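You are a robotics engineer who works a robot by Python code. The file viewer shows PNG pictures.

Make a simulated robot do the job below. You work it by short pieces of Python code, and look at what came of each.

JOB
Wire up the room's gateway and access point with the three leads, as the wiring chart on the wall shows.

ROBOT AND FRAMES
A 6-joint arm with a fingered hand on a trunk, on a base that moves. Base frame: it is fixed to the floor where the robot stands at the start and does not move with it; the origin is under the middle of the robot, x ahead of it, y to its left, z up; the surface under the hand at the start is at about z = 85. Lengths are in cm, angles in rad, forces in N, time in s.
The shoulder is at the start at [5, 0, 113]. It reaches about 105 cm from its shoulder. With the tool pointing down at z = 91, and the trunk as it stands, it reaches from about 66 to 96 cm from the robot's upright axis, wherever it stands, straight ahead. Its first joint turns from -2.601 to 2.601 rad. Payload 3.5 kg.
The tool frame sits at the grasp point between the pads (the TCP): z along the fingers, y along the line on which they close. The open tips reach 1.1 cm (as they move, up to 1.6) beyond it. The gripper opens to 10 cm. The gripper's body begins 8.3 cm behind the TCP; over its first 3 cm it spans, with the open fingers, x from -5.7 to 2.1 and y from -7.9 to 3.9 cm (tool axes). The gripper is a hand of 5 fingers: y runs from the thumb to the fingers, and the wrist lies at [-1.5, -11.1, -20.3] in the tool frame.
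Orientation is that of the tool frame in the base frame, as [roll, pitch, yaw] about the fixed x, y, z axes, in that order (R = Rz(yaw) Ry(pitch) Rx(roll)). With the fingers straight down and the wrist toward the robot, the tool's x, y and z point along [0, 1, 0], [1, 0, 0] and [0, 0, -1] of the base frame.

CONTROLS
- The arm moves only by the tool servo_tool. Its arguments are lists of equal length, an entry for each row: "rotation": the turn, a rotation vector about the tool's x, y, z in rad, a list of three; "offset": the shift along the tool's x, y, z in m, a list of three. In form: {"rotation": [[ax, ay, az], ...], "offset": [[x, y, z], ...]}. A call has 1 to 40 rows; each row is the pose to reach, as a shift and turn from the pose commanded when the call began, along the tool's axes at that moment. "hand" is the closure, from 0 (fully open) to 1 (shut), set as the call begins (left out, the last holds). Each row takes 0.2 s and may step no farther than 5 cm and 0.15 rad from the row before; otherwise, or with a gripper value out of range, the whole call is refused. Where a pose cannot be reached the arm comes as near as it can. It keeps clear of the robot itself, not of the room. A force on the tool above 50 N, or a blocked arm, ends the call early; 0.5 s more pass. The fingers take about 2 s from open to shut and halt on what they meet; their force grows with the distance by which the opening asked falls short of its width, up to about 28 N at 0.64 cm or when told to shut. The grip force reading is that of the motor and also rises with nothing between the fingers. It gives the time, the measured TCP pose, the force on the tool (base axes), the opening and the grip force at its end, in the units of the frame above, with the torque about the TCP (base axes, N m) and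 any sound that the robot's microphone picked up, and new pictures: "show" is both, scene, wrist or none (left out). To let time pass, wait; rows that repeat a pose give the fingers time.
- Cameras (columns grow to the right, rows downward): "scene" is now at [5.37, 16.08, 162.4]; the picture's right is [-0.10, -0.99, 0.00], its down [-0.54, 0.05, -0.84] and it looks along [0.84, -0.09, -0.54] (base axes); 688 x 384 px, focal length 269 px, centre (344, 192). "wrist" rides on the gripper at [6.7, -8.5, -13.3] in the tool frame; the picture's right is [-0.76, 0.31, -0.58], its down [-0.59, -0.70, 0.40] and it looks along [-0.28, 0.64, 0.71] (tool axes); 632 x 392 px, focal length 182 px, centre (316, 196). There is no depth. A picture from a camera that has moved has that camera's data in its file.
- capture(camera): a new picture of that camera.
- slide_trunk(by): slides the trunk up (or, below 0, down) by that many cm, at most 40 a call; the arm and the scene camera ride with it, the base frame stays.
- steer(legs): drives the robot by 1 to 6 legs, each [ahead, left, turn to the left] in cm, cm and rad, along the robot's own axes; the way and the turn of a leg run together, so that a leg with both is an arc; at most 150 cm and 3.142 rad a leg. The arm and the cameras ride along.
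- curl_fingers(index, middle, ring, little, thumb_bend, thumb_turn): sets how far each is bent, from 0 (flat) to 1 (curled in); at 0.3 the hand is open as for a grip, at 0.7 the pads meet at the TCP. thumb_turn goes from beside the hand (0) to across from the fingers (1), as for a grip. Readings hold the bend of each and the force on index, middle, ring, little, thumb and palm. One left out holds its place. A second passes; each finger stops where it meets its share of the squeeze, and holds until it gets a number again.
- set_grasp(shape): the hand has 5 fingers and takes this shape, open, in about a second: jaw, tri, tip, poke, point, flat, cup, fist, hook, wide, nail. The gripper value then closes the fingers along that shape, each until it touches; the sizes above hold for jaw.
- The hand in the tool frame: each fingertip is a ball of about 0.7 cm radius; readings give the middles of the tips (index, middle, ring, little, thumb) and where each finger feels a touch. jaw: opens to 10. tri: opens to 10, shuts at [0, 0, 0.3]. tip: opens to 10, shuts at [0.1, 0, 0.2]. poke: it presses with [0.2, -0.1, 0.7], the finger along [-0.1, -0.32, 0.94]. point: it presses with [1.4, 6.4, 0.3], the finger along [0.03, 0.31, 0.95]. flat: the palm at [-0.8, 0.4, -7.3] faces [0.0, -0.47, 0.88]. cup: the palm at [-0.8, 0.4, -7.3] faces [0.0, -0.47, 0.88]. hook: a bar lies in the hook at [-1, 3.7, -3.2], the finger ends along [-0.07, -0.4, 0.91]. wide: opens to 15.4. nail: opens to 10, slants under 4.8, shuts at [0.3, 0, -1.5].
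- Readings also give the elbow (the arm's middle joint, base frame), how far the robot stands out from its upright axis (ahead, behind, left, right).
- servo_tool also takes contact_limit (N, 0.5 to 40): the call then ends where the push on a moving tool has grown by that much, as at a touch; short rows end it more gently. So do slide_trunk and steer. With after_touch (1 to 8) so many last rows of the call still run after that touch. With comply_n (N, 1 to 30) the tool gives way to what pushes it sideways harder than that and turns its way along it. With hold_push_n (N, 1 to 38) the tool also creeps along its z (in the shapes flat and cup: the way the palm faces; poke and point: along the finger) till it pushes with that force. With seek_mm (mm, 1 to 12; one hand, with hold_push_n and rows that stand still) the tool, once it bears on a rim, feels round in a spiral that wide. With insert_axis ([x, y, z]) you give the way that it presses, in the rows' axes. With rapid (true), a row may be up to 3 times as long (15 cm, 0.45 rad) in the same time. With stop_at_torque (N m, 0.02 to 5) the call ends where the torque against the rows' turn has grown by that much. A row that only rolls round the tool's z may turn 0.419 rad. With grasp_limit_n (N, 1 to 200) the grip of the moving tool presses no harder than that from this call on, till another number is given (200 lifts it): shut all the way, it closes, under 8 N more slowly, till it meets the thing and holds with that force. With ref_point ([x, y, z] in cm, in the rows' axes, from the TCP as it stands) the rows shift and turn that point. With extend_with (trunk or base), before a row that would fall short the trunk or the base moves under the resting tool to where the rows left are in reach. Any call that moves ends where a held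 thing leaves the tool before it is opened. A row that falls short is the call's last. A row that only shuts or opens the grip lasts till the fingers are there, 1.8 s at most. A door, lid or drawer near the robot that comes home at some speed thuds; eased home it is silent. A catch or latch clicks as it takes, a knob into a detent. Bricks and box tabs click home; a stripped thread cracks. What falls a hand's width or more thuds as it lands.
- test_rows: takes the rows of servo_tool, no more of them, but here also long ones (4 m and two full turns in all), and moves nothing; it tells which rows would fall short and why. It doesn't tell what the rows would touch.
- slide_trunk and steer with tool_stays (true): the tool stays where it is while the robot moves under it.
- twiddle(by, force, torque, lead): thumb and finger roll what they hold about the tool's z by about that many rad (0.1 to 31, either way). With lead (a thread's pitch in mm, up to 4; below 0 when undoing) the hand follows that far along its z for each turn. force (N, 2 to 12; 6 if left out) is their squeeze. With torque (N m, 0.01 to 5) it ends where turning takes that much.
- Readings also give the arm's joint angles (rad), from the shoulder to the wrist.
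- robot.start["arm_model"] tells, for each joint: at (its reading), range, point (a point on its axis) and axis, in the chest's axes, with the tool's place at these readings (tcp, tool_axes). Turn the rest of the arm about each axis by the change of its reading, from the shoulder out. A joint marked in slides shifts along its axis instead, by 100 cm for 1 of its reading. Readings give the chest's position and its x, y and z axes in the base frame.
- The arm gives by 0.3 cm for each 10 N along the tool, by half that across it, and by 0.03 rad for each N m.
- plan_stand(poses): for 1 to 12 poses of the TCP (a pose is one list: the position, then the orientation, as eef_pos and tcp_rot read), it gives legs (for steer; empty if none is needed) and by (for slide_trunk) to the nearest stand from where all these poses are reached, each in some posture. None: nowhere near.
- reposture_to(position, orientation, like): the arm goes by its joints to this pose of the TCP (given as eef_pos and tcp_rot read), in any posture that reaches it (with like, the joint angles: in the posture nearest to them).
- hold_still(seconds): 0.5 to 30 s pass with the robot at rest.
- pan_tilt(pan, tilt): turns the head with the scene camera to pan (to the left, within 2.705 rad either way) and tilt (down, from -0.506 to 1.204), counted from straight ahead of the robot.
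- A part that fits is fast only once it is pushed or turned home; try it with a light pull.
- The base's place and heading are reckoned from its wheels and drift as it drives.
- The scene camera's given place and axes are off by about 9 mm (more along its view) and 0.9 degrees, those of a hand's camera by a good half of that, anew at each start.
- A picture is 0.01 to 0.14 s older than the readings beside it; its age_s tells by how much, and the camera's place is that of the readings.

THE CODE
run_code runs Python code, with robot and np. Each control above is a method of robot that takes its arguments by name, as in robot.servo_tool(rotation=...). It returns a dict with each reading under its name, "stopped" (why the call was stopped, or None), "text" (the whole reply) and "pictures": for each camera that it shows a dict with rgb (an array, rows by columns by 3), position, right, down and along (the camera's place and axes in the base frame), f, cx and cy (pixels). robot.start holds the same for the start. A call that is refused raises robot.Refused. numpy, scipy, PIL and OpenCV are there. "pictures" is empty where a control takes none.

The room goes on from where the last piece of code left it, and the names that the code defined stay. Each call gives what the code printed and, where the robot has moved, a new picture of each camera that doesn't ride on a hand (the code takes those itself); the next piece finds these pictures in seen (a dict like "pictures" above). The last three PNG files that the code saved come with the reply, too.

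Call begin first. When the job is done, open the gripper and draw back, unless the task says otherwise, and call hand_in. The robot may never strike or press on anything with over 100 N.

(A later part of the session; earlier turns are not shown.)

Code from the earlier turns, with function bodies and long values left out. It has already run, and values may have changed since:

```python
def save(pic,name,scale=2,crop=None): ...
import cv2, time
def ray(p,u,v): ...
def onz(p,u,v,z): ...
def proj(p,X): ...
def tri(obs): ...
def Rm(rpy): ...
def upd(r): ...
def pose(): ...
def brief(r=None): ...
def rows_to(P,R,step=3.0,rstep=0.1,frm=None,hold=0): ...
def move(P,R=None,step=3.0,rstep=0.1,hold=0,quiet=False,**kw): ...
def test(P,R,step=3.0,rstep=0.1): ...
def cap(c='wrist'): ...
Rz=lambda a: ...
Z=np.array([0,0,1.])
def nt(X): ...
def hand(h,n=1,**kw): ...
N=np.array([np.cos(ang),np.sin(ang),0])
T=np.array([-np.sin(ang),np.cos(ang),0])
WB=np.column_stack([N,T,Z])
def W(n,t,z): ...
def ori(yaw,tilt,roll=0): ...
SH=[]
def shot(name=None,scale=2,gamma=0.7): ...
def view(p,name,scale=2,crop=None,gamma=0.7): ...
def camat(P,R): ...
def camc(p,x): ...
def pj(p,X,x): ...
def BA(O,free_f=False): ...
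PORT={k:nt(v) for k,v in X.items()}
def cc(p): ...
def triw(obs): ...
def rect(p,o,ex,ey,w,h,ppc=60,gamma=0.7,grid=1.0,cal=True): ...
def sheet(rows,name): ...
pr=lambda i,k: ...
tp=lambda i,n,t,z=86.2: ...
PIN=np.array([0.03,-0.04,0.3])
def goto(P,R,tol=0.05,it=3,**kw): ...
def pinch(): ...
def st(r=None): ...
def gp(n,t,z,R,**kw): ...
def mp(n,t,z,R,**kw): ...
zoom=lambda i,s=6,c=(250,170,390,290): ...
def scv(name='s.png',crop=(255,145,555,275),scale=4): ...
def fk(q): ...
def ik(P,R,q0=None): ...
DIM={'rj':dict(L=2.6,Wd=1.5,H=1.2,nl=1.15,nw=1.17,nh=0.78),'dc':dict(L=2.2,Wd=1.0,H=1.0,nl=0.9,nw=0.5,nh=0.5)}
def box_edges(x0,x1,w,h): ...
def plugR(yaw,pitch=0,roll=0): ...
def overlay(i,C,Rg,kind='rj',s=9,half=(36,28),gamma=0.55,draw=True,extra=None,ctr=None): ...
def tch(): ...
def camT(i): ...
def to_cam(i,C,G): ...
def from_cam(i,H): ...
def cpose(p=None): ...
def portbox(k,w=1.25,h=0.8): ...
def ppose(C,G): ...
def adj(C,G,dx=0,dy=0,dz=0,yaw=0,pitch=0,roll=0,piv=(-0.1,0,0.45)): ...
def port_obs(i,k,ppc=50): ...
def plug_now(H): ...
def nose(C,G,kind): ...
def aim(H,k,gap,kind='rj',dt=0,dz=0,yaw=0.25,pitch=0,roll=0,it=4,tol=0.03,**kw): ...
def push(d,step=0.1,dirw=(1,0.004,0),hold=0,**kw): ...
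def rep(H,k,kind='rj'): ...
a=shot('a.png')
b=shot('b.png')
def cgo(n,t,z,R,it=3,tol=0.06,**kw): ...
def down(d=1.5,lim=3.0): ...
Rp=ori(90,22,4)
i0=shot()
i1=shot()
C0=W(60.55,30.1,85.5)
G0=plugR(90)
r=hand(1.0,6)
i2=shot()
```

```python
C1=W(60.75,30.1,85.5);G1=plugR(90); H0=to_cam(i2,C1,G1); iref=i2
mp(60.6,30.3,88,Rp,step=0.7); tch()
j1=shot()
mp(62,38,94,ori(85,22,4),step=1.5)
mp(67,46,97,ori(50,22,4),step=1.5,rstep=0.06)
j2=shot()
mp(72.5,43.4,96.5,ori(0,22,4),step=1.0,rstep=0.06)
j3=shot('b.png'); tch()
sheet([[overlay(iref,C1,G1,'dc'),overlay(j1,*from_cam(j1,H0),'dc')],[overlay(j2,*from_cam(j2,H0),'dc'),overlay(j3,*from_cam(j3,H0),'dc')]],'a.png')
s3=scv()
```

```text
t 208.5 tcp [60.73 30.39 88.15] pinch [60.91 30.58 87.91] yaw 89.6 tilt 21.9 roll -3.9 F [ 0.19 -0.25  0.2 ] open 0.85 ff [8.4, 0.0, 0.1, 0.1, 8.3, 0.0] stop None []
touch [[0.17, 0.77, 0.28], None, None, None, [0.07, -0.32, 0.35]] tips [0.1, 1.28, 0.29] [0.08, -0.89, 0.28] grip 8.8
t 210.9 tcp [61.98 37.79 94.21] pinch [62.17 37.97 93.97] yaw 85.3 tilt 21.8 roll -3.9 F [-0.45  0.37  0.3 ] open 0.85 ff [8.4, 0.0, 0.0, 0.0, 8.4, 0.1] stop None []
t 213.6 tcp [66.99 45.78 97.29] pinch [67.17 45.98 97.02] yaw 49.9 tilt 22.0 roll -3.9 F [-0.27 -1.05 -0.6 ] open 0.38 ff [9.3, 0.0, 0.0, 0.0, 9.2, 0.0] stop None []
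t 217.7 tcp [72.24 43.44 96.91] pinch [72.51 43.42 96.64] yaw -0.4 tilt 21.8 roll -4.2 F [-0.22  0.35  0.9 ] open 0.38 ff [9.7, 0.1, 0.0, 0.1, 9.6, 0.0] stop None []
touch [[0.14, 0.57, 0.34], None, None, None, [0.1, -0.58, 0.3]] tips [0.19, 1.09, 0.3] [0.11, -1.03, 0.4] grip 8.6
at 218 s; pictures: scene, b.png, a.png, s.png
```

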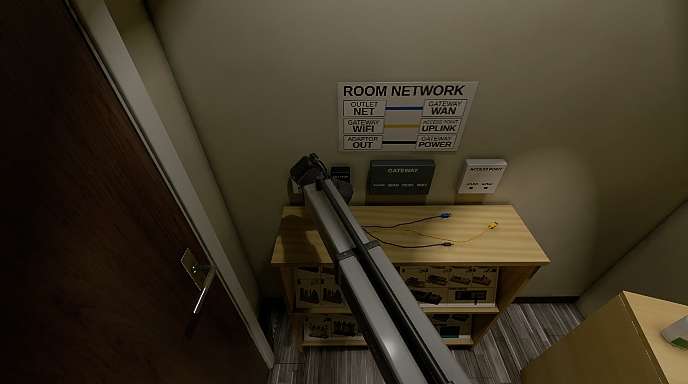

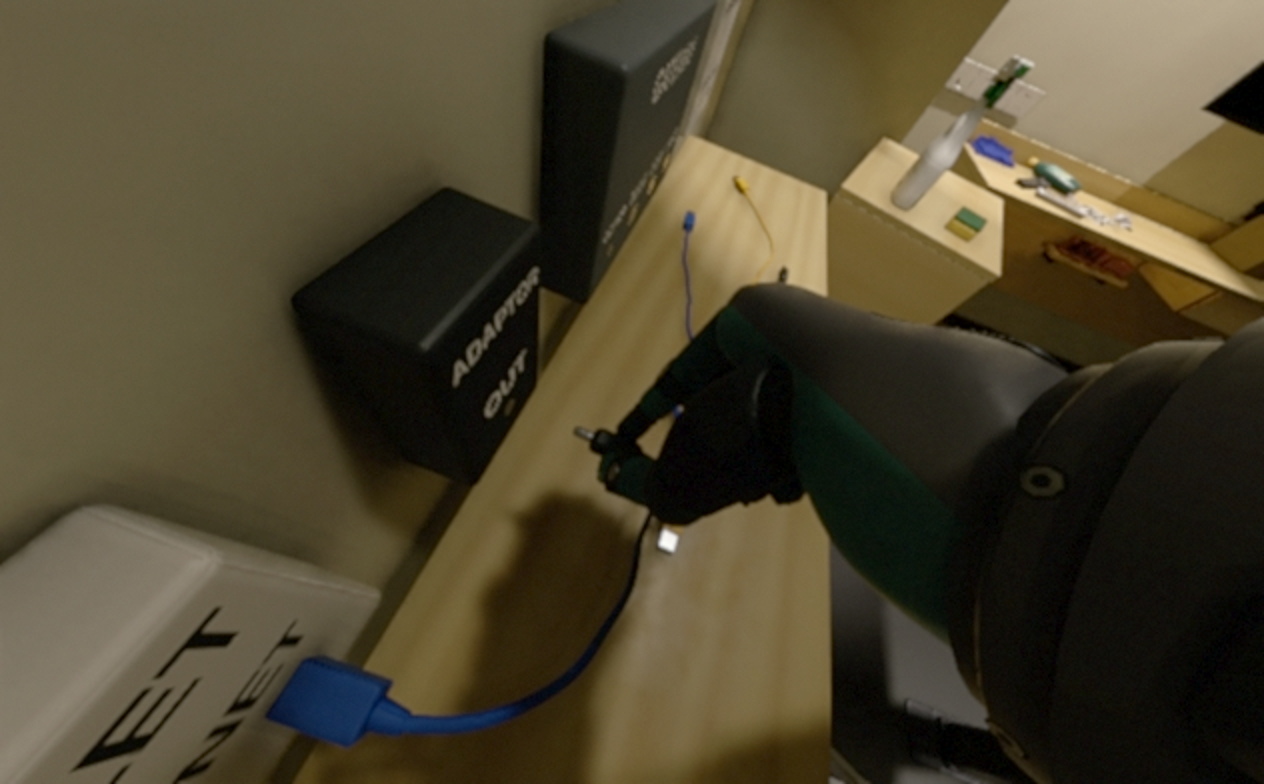

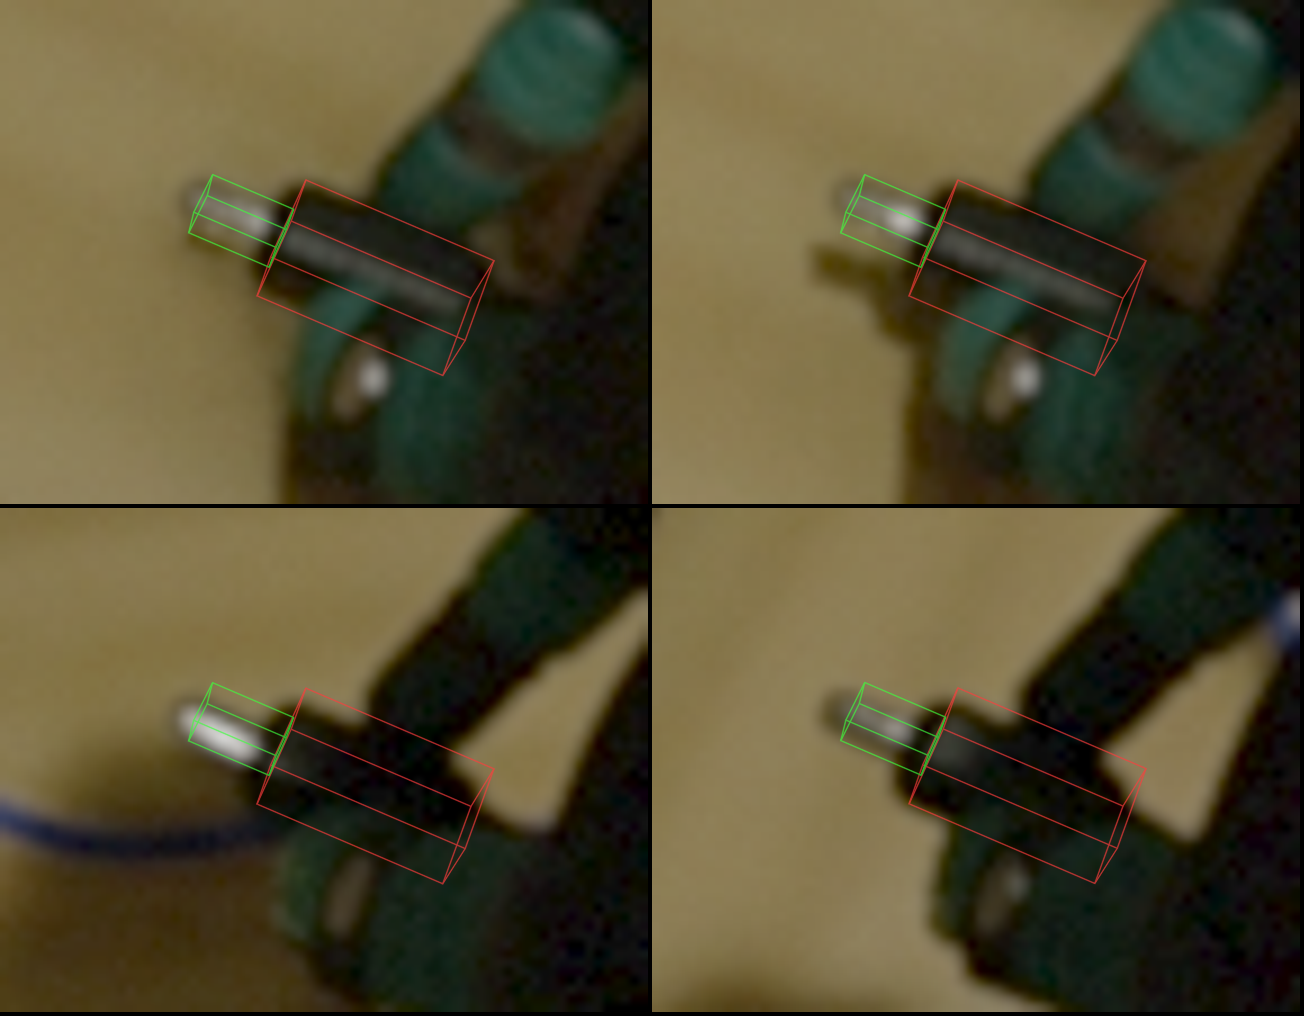

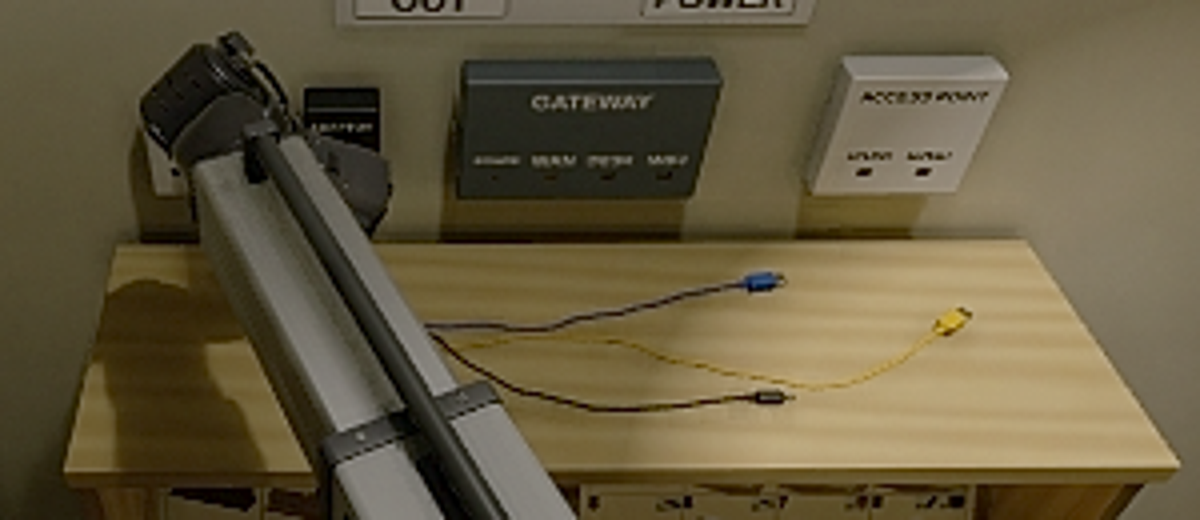

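```python
def ring_obs(i,k,ppc=50):
    c=W(*PORT[k]); q=cc(SH[i]); uv=proj(q,c)
    if not(12<uv[0]<620 and 12<uv[1]<380): return None
    im=rect(SH[i],c,-T,Z,2.0,2.0,ppc,1.0,0).astype('f4').mean(2)
    yy,xx=np.mgrid[-28:29,-28:29]/ppc; rr=np.hypot(xx,yy)
    tpl=(np.exp(-((rr-0.34)/0.1)**2)-0.8*np.exp(-(rr/0.2)**2)).astype('f4')
    m=cv2.matchTemplate(im,tpl,cv2.TM_CCOEFF_NORMED); _,sc_,_,loc=cv2.minMaxLoc(m)
    a=(loc[0]+28.5)/ppc-1; b=1-(loc[1]+28.5)/ppc
    return (q,*proj(q,c-T*a+Z*b)),(i,round(a,2),round(b,2),round(sc_,2))
def refine(k,shots,ring=False,minsc=0.55):
    obs=[(ring_obs if ring else port_obs)(i,k) for i in shots]; obs=[o for o in obs if o and (not ring or o[1][3]>minsc)]
    print([tuple(float(v) for v in o[1]) for o in obs]); Xn,e=tri([o[0] for o in obs]); print(k,PORT[k],'->',nt(Xn),[v.tolist() for v in e]); return nt(Xn)
pn=refine('OUT',range(18,len(SH)),True)
C,G=from_cam(j3,H0)
Ca,Ga=adj(C,G,dx=0.12,dy=0.17,yaw=0,piv=(-0.25,0,0.5))
sheet([[overlay(iref,C1,G1,'dc'),overlay(j3,Ca,Ga,'dc')],[overlay(iref,C1,G1,'dc',draw=False),overlay(j3,Ca,Ga,'dc',draw=False)]],'a.png')
```

```text
[(18.0, 0.03, 0.01, 0.83), (19.0, -0.15, 0.21, 0.89), (20.0, -0.09, 0.11, 0.59), (21.0, -0.03, -0.01, 0.89), (22.0, -0.05, 0.11, 0.92), (23.0, -0.07, 0.09, 0.92), (24.0, 0.03, 0.01, 0.91), (25.0, 0.03, 0.03, 0.91), (37.0, -0.01, 0.03, 0.66), (38.0, -0.01, 0.15, 0.83), (42.0, -0.07, 0.05, 0.89)]
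OUT [78.36 43.4  95.88] -> [78.4  43.44 95.93] [[-0.4, -0.7], [1.1, 0.8], [0.1, 0.1], [0.2, -1.0], [0.1, 0.8], [0.4, 0.6], [-0.5, -1.1], [-0.6, -0.8], [-0.1, -0.4], [-0.0, 0.7], [0.4, 0.0]]
at 218 s; pictures: a.png
```

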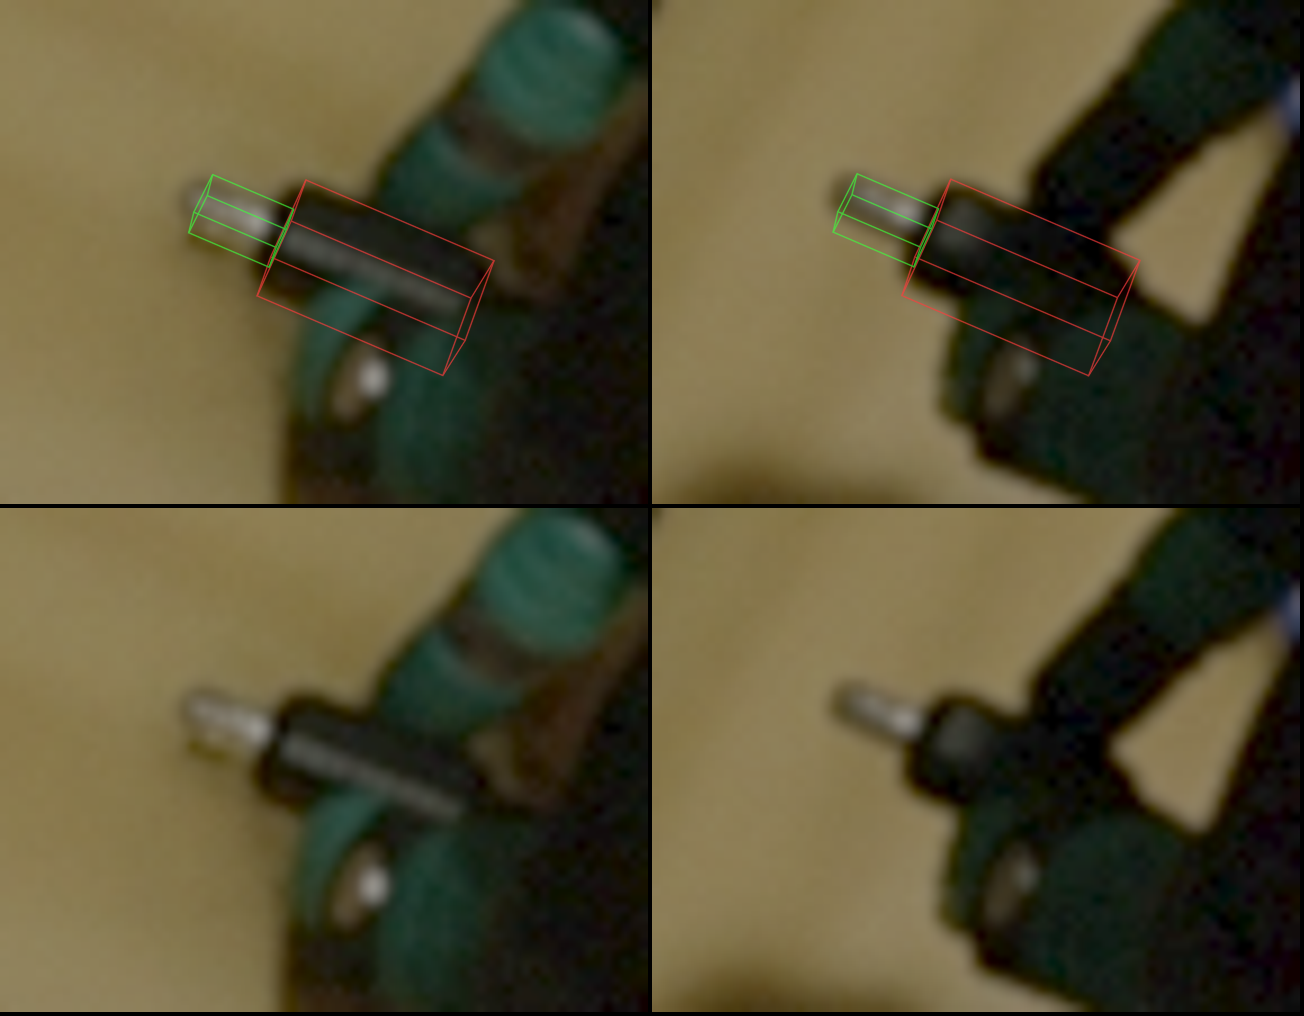

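```python
PORT['OUT']=pn
H=to_cam(j3,*adj(C,G,dx=0.17,dy=0.15,yaw=-1,piv=(-0.25,0,0.5)))
aim(H,'OUT',0.5,'dc',contact_limit=4,tol=0.05,it=5)
k0=shot(); tch()
sheet([[overlay(k0,*from_cam(k0,H),'dc',extra=portbox('OUT',0.55,0.55),gamma=0.45),overlay(k0,*from_cam(k0,H),'dc',draw=False,gamma=0.45)]],'a.png')
```

```text
iters 5 nose-port [-0.43 -0.1  -0.08] ang [0.49 0.27 0.38]
t 222.1 tcp [75.29 43.64 96.82] pinch [75.6  43.65 96.58] yaw 1.7 tilt 22.4 roll -4.3 F [ 0.25  0.19 -1.1 ] open 0.39 ff [10.3, 0.0, 0.0, 0.0, 10.2, 0.0] stop None []
touch [[0.23, 0.76, 0.33], None, None, None, [0.19, -0.48, 0.26]] tips [0.19, 1.09, 0.3] [0.21, -1.06, 0.38] grip 8.8
at 223 s; pictures: scene, a.png
```

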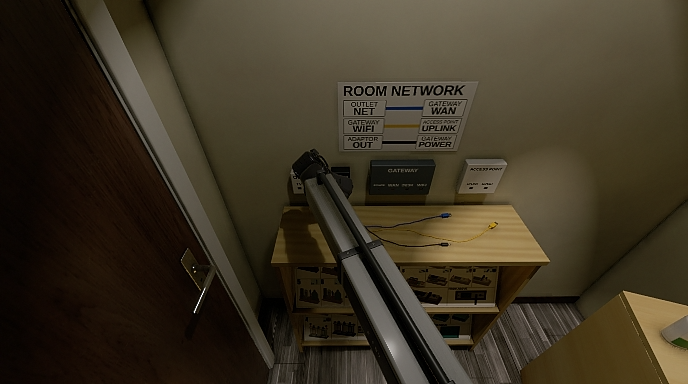

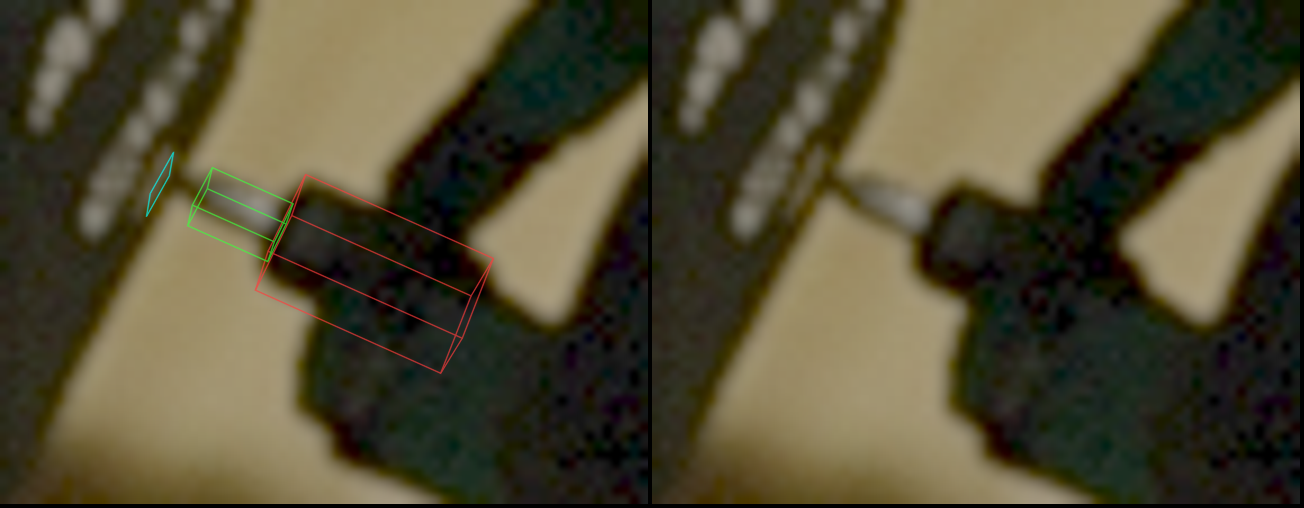

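```python
r=push(1.2,dirw=(1,0.04,0.03),contact_limit=3); rep(H,'OUT','dc'); tch()
k1=shot()
def two(ia,ib,k,kind,name='a.png',gamma=0.5):
    ex=portbox(k,0.55,0.55) if kind=='dc' else portbox(k)
    sheet([[overlay(i,*from_cam(i,H),kind,extra=ex,gamma=gamma) for i in (ia,ib)],[overlay(i,*from_cam(i,H),kind,draw=False,gamma=gamma) for i in (ia,ib)]],name)
two(k0,k1,'OUT','dc')
```

```text
nose-port [0.44 0.05 0.04] F [-0.62 -1.27 -0.9 ] Tq [-0.02 -0.05 -0.01] stop stopped in row 11: the force on the tool changed by as much as was asked; the commanded pose now lies on the row's line, as far along as the tool got
touch [[0.21, 0.85, 0.3], None, None, None, [0.17, -0.29, 0.22]] tips [0.16, 1.33, 0.15] [0.13, -0.89, 0.17] grip 19.4
at 226 s; pictures: scene, a.png
```

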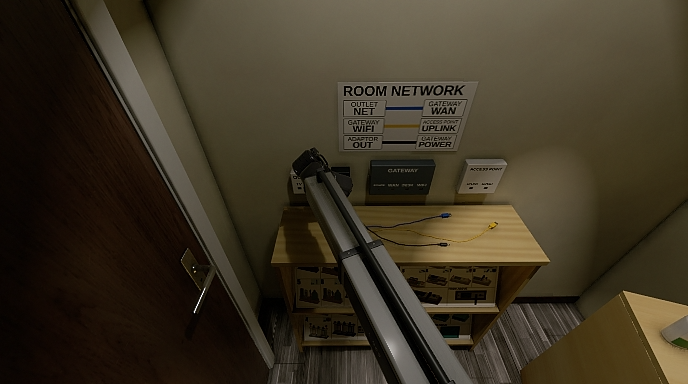

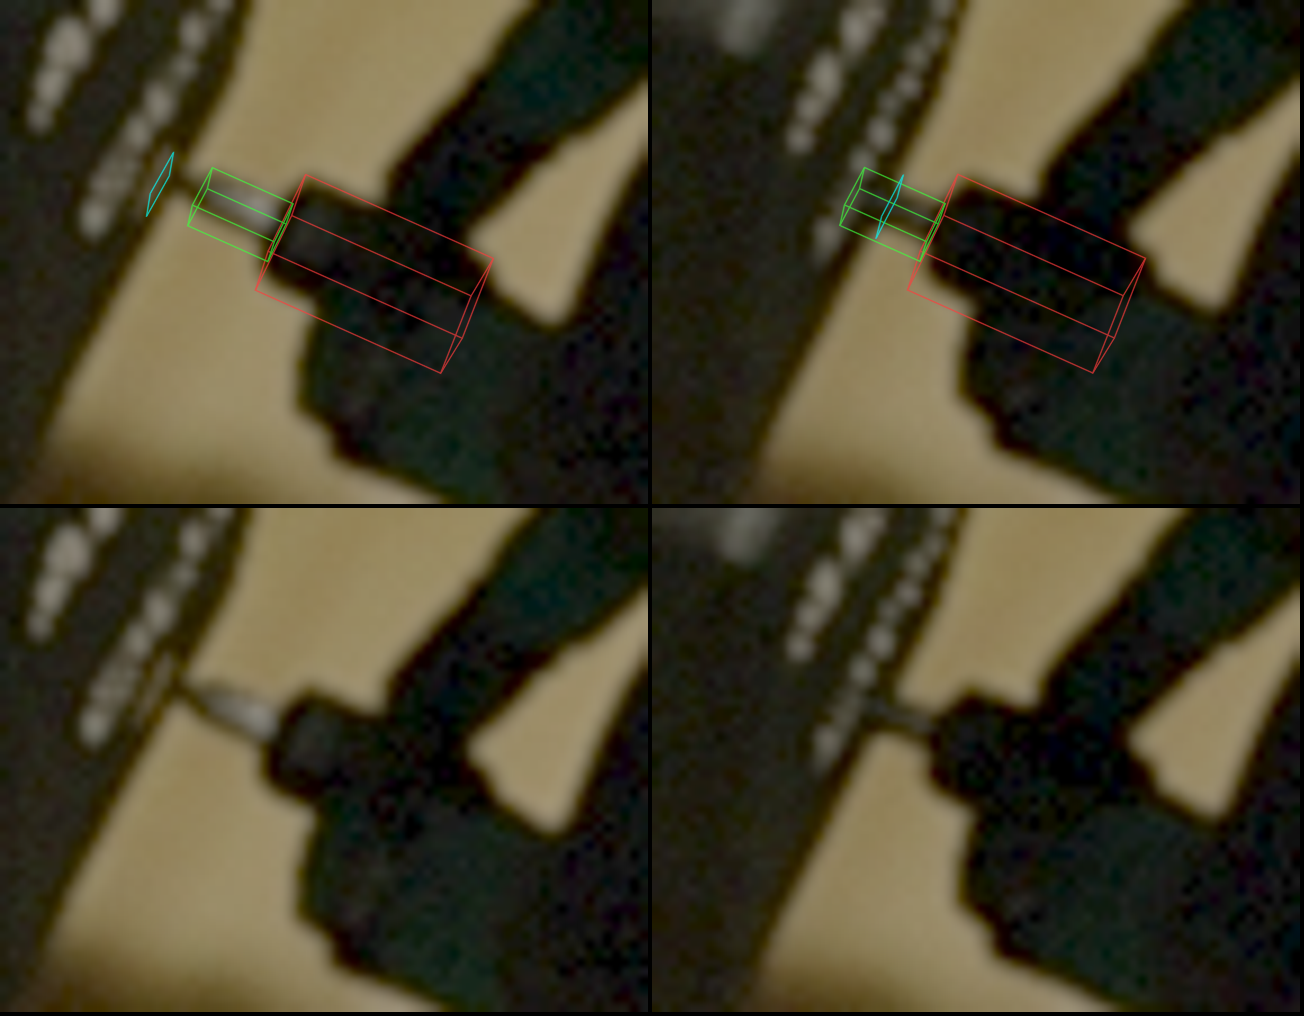

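```python
r=push(1.3,contact_limit=8); rep(H,'OUT','dc'); tch()
k2=shot(); two(k1,k2,'OUT','dc')
```

```text
nose-port [0.61 0.06 0.15] F [-3.8   0.91  0.4 ] Tq [-0.03  0.01 -0.04] stop stopped in row 7: the force on the tool changed by as much as was asked; the commanded pose now lies on the row's line, as far along as the tool got
touch [[0.07, 0.79, 0.29], None, None, None, [0.02, -0.36, 0.32]] tips [0.09, 1.14, 0.26] [-0.02, -0.93, 0.27] grip 20.2
at 228 s; pictures: scene, a.png
```

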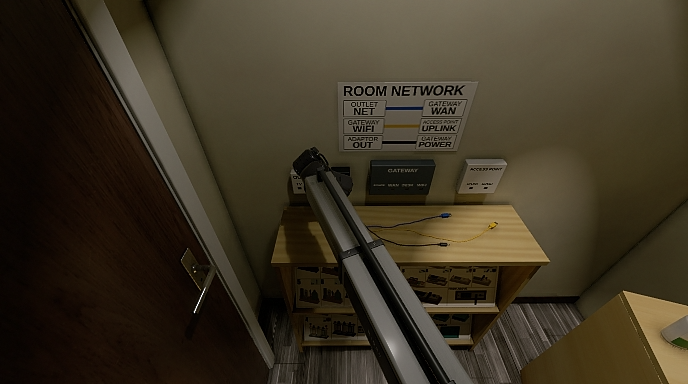

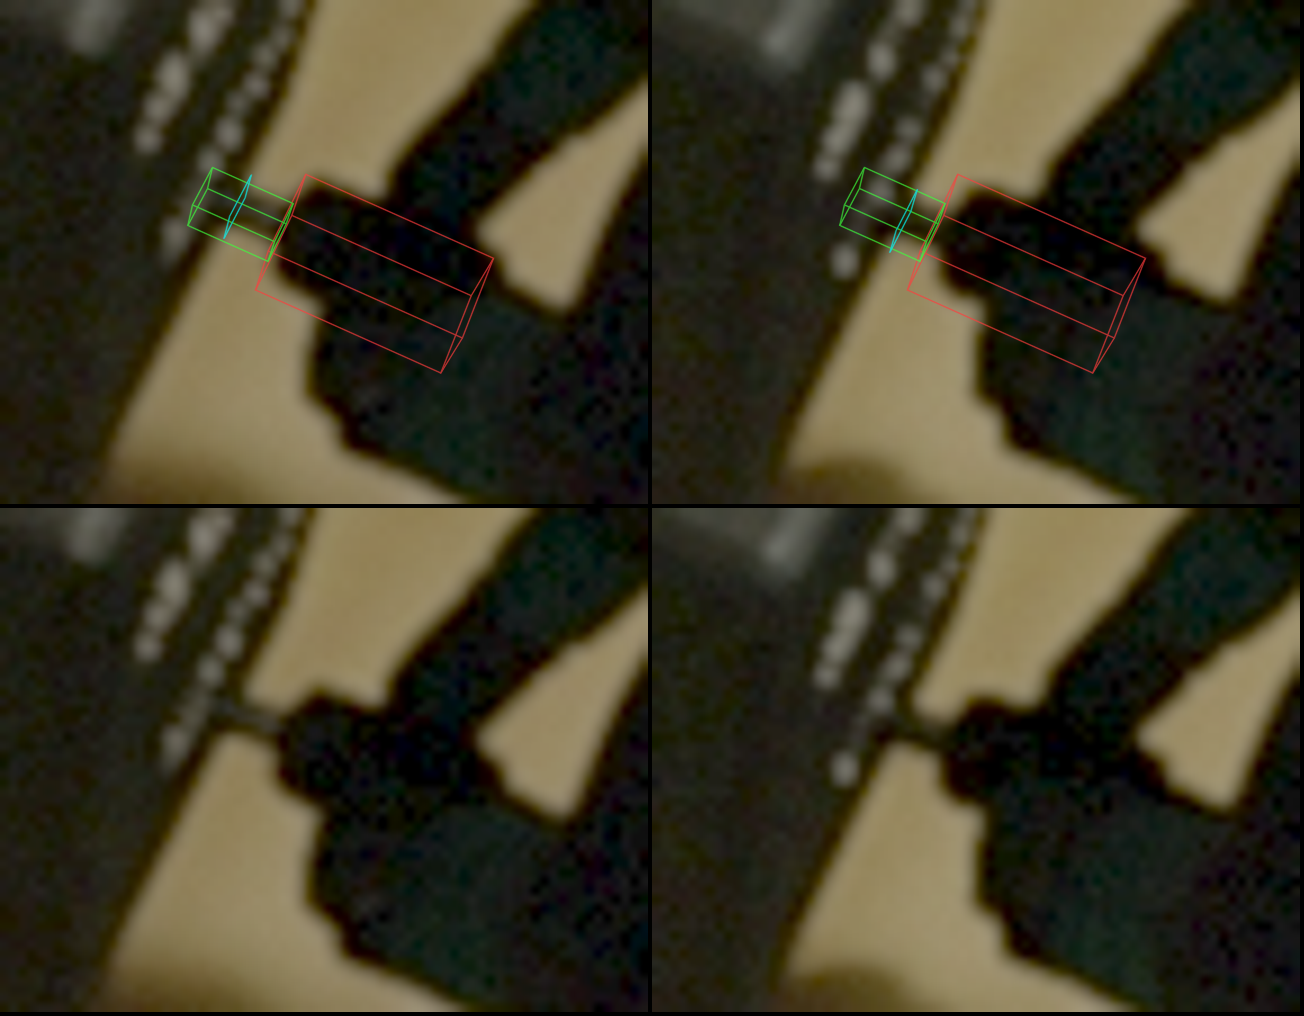

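```python
def seek(f=14,mm=2.5,n=5):
    P,R=cpose(); v=R.T@(WB@np.array([1,0.004,0]))
    r=upd(robot.servo_tool(rotation=[[0,0,0]]*n,offset=[[0,0,0]]*n,hold_push_n=f,seek_mm=mm,insert_axis=v.tolist()))
    print('\n'.join(r['text'].split('head pan')[1].split('\n')[1:])); return r
r=seek(14,2.5); rep(H,'OUT','dc'); tch()
k3=shot(); two(k2,k3,'OUT','dc')
```

```text
nose-port [ 0.93 -0.06  0.07] F [-9.5   0.85 -1.5 ] Tq [0.02 0.01 0.  ] stop None
touch [[0.06, 0.7, 0.24], None, None, None, [0.0, -0.42, 0.34]] tips [0.07, 1.17, 0.28] [-0.05, -0.97, 0.34] grip 20.0
at 245 s; pictures: scene, a.png
```

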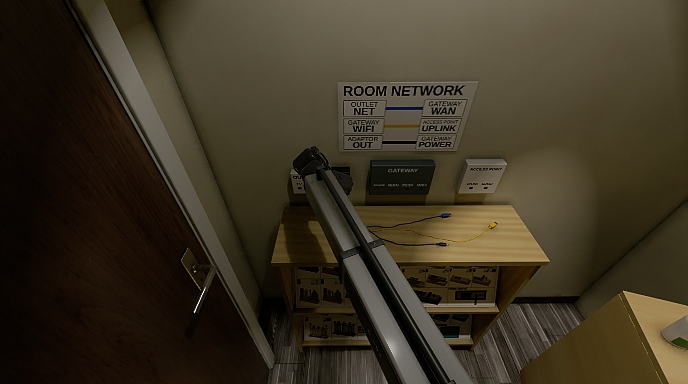

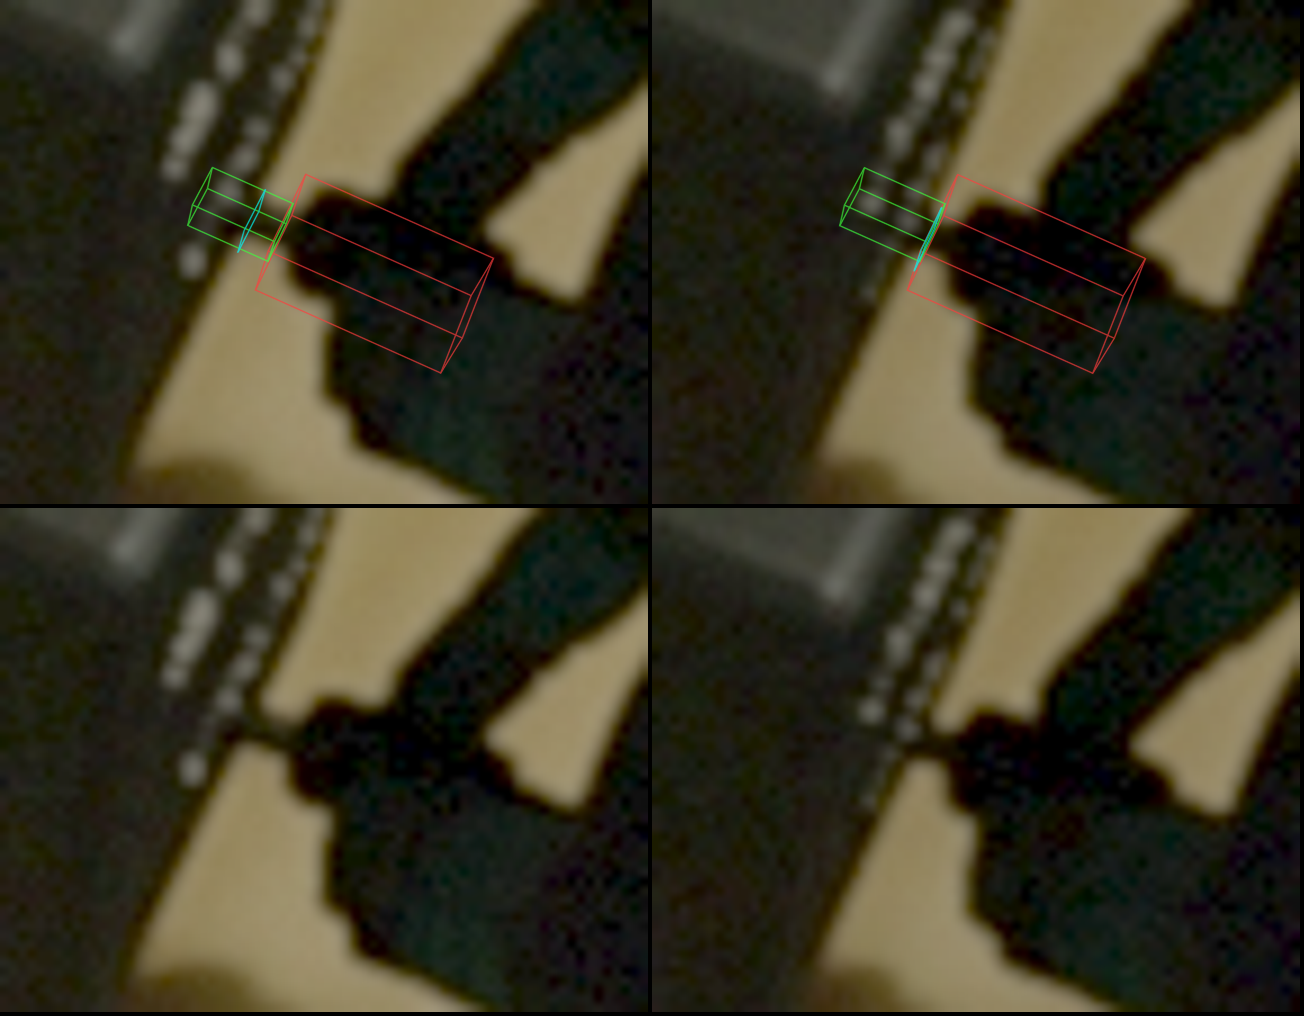

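```python
print(r['text'])
r2=upd(robot.hold_still(seconds=1.0)); print(nt(np.array(r2['mean force'])) if 'mean force' in r2 else r2['text'])
```

```text
t: 244.8
eef_pos: [86.65, 16.12, 96.71]
tcp_rot: [-3.062, -0.382, -0.345]
wrist_force: [-8.7, 3.9, -1.5]
mean force: [-6.13, 2.04, -0.34]
wrist_torque: [0.02, 0.0, 0.0]
opening: 0.38
grip_force: 20.0
shape: tip
bend: [0.67, 1.0, 1.0, 1.0, 0.69, 1.0]
finger forces: [19.1, 0.1, 0.0, 0.0, 20.0, 0.0]
fingertips: [[0.07, 1.17, 0.28], [-0.85, -1.61, -4.92], [-2.26, -1.9, -5.61], [-3.26, -1.73, -6.27], [-0.05, -0.97, 0.34]]
touch: [[0.06, 0.7, 0.24], -, -, -, [0.0, -0.42, 0.34]]
joint angles: [-0.415, 1.609, 0.0, 0.244, -0.665, -1.536, 2.107]
elbow: [71.31, 27.28, 115.6]
joints allow a turn about the tool's z of: [1.047, -4.712]
the tool went since the first touch: [0.28, -0.19, 0.05]
trunk travel left (down, up): [-62.5, 8.5]
robot x, y, heading: [4.27, 24.23, -0.334]
stands out: [82.3, 34.7, 35.6, 31.0]
chest position: [4.36, 24.05, 112.9]
chest axes: [[0.944, -0.3299, 0.0011], [0.3299, 0.944, -0.0013], [-0.0006, 0.0016, 1.0]]
head pan, tilt: [-0.002, 0.698]
[-8.16  0.   -1.67]
at 246 s; pictures: scene
```

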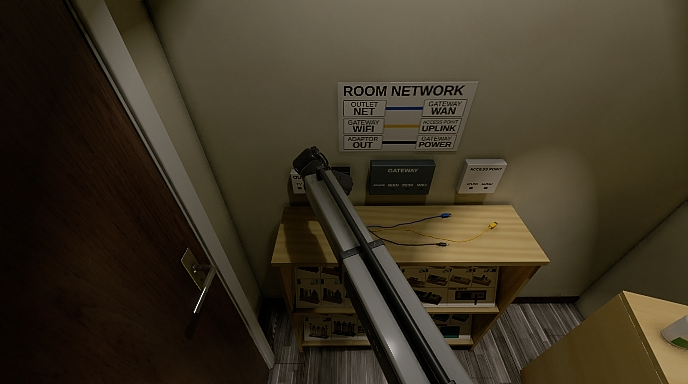

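```python
r=push(1.1,contact_limit=9); rep(H,'OUT','dc'); tch()
k4=shot(); two(k3,k4,'OUT','dc')
```

```text
nose-port [ 0.94 -0.1  -0.02] F [-6.05  1.3  -0.6 ] Tq [ 0.02  0.05 -0.1 ] stop stopped in row 7: the force on the tool changed by as much as was asked; the commanded pose now lies on the row's line, as far along as the tool got
touch [[0.06, 0.66, 0.29], None, None, None, [-0.13, -0.5, 0.23]] tips [0.24, 1.14, 0.3] [-0.12, -0.97, 0.31] grip 20.2
at 249 s; pictures: scene, a.png
```

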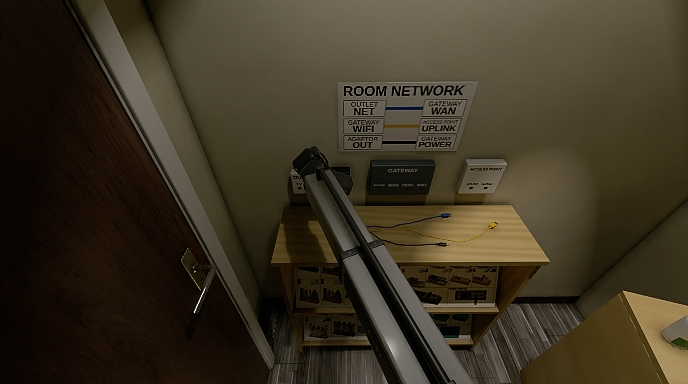

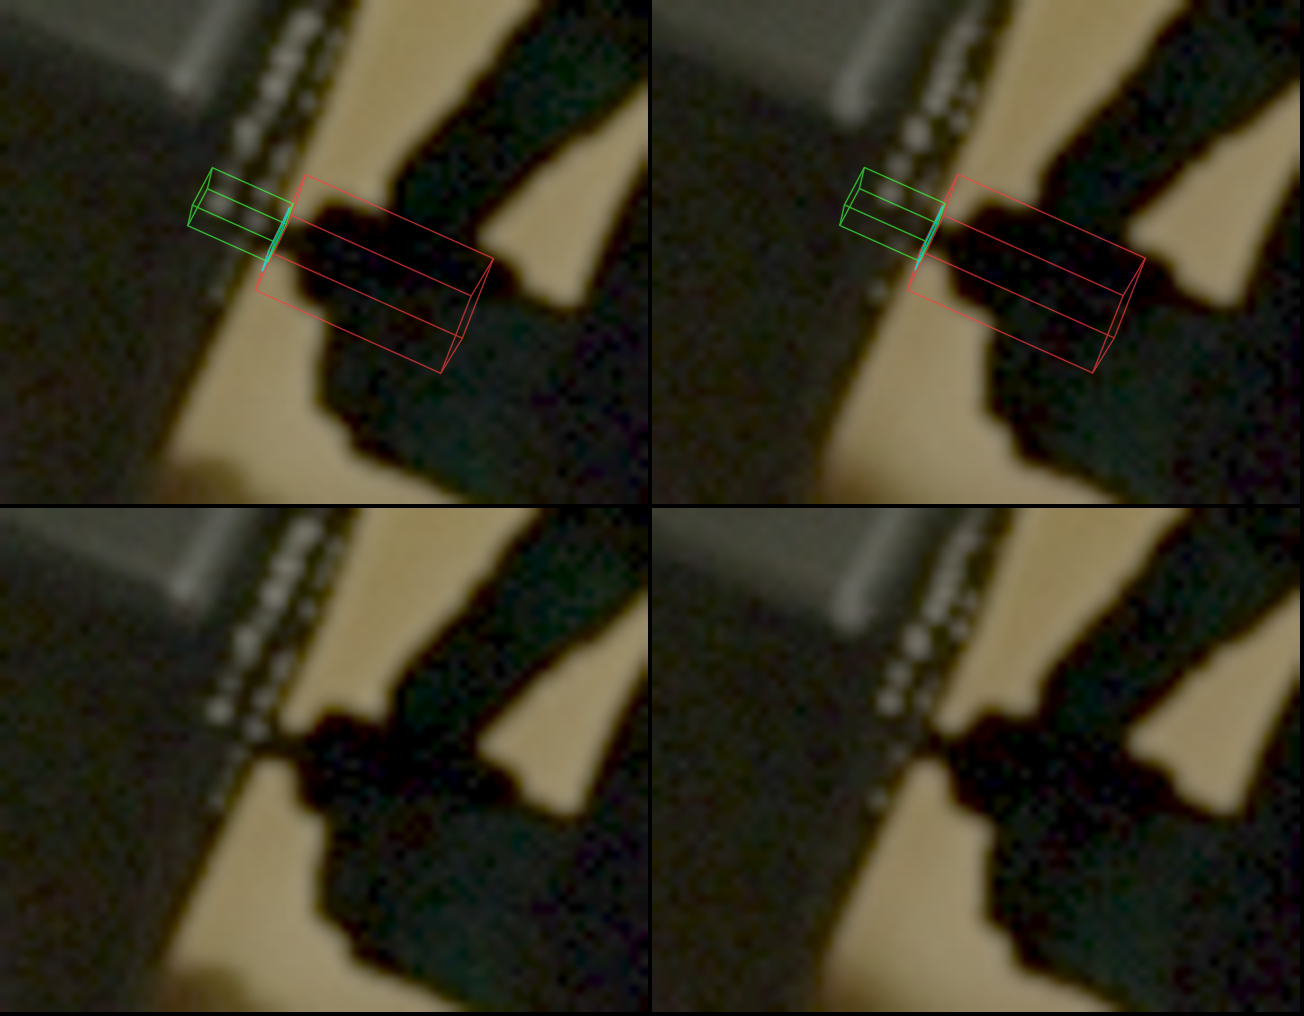

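```python
def nudge(dn,dt,dz,hold=3,**kw):
    d=np.linalg.norm([dn,dt,dz]); r=push(d,step=0.08,dirw=(dn,dt,dz),hold=hold,**kw)
    if 'mean force' in r: print('meanF',nt(np.array(r['mean force'])))
    return r
nudge(-0.2,0,0); rep(H,'OUT','dc')
ka=shot()
nudge(0,0.25,-0.1); rep(H,'OUT','dc'); tch()
kb=shot()
def axis_line(k): c=W(*PORT[k]); return [(c,c-N*4)]
def two(ia,ib,k,kind,name='a.png',gamma=0.5):
    d=DIM[kind]; Cs=W(*(PORT[k]-[d['L']/2,0,0]))
    ex=(portbox(k,0.55,0.55) if kind=='dc' else portbox(k))+axis_line(k)
    ctr=proj(cc(SH[ia]),from_cam(ia,H)[0])-[4,2]
    sheet([[overlay(i,Cs,plugR(0.25),kind,extra=ex,gamma=gamma,ctr=ctr) for i in (ia,ib)],[overlay(i,Cs,plugR(0),kind,draw=False,gamma=gamma,ctr=ctr) for i in (ia,ib)]],name)
two(ka,kb,'OUT','dc',gamma=0.4)
```

```text
meanF [-2.83  0.46 -1.22]
nose-port [ 0.9  -0.1  -0.02] F [-3.01  0.13 -0.2 ] Tq [-0.01  0.01 -0.05] stop None
meanF [-2.89 -2.64  0.1 ]
nose-port [0.83 0.09 0.09] F [-3.07 -3.07 -1.3 ] Tq [-0.01  0.01 -0.06] stop None
touch [[0.25, 0.77, 0.33], None, None, None, [-0.03, -0.45, 0.04]] tips [0.16, 1.23, 0.26] [0.01, -0.87, 0.28] grip 20.0
at 252 s; pictures: scene, a.png
```

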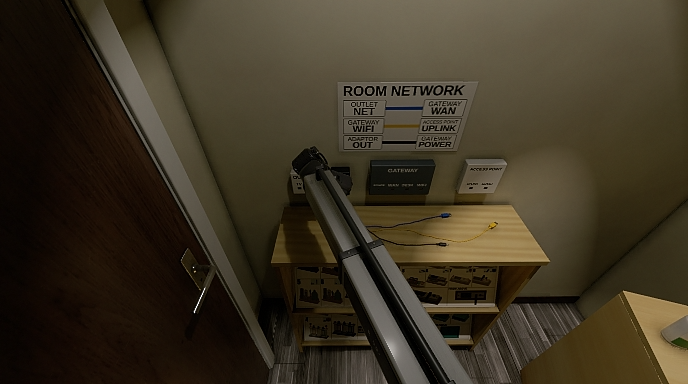

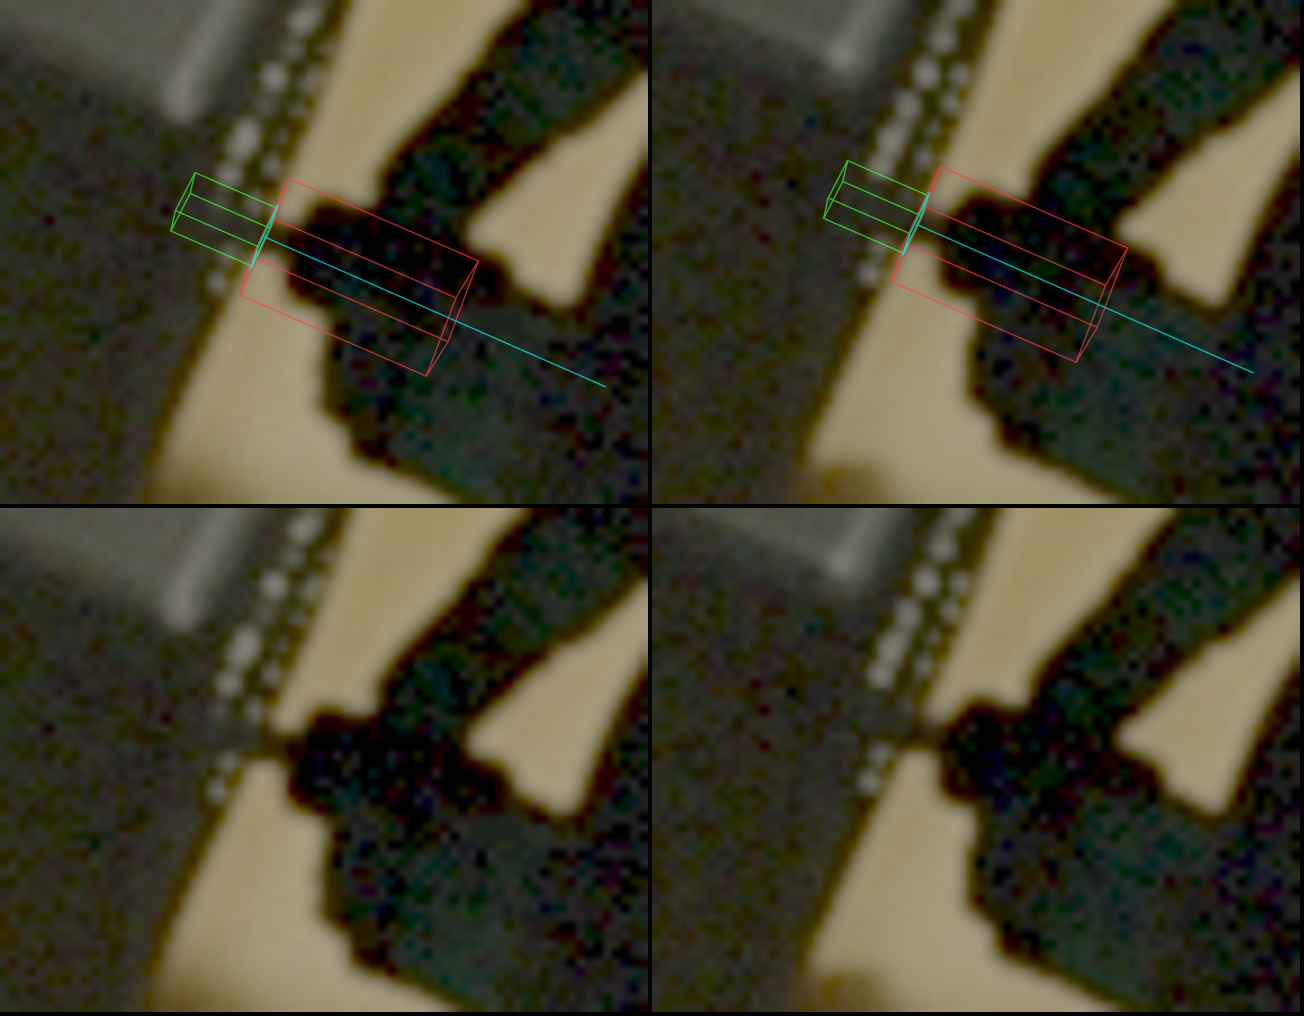

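```python
nudge(0,-0.17,-0.2); rep(H,'OUT','dc')
nudge(0.1,0,-0.1); rep(H,'OUT','dc'); tch()
ka=shot()
r=push(1.1,dirw=(1,0,-0.08),contact_limit=14); rep(H,'OUT','dc'); tch()
kb=shot(); two(ka,kb,'OUT','dc',gamma=0.4)
```

```text
meanF [-3.26 -0.28  1.59]
nose-port [ 0.88 -0.16 -0.1 ] F [-3.72 -1.49  1.7 ] Tq [-0.03 -0.    0.01] stop None
meanF [-4.48 -0.91  1.73]
nose-port [ 0.9  -0.17 -0.1 ] F [-3.54 -0.48  2.  ] Tq [-0.02 -0.01 -0.03] stop None
touch [[0.19, 0.8, 0.26], None, None, None, [0.02, -0.33, 0.18]] tips [0.16, 1.23, 0.26] [0.01, -0.87, 0.28] grip 20.0
nose-port [ 1.64 -0.1  -0.  ] F [-15.21  -0.06   6.4 ] Tq [ 0.02  0.05 -0.12] stop None
  >> heard: snap
touch [[0.08, 0.84, 0.25], None, None, None, [-0.34, -0.24, 0.23]] tips [0.06, 1.22, 0.33] [-0.44, -0.76, 0.14] grip 19.9
at 259 s; pictures: scene, a.png
```

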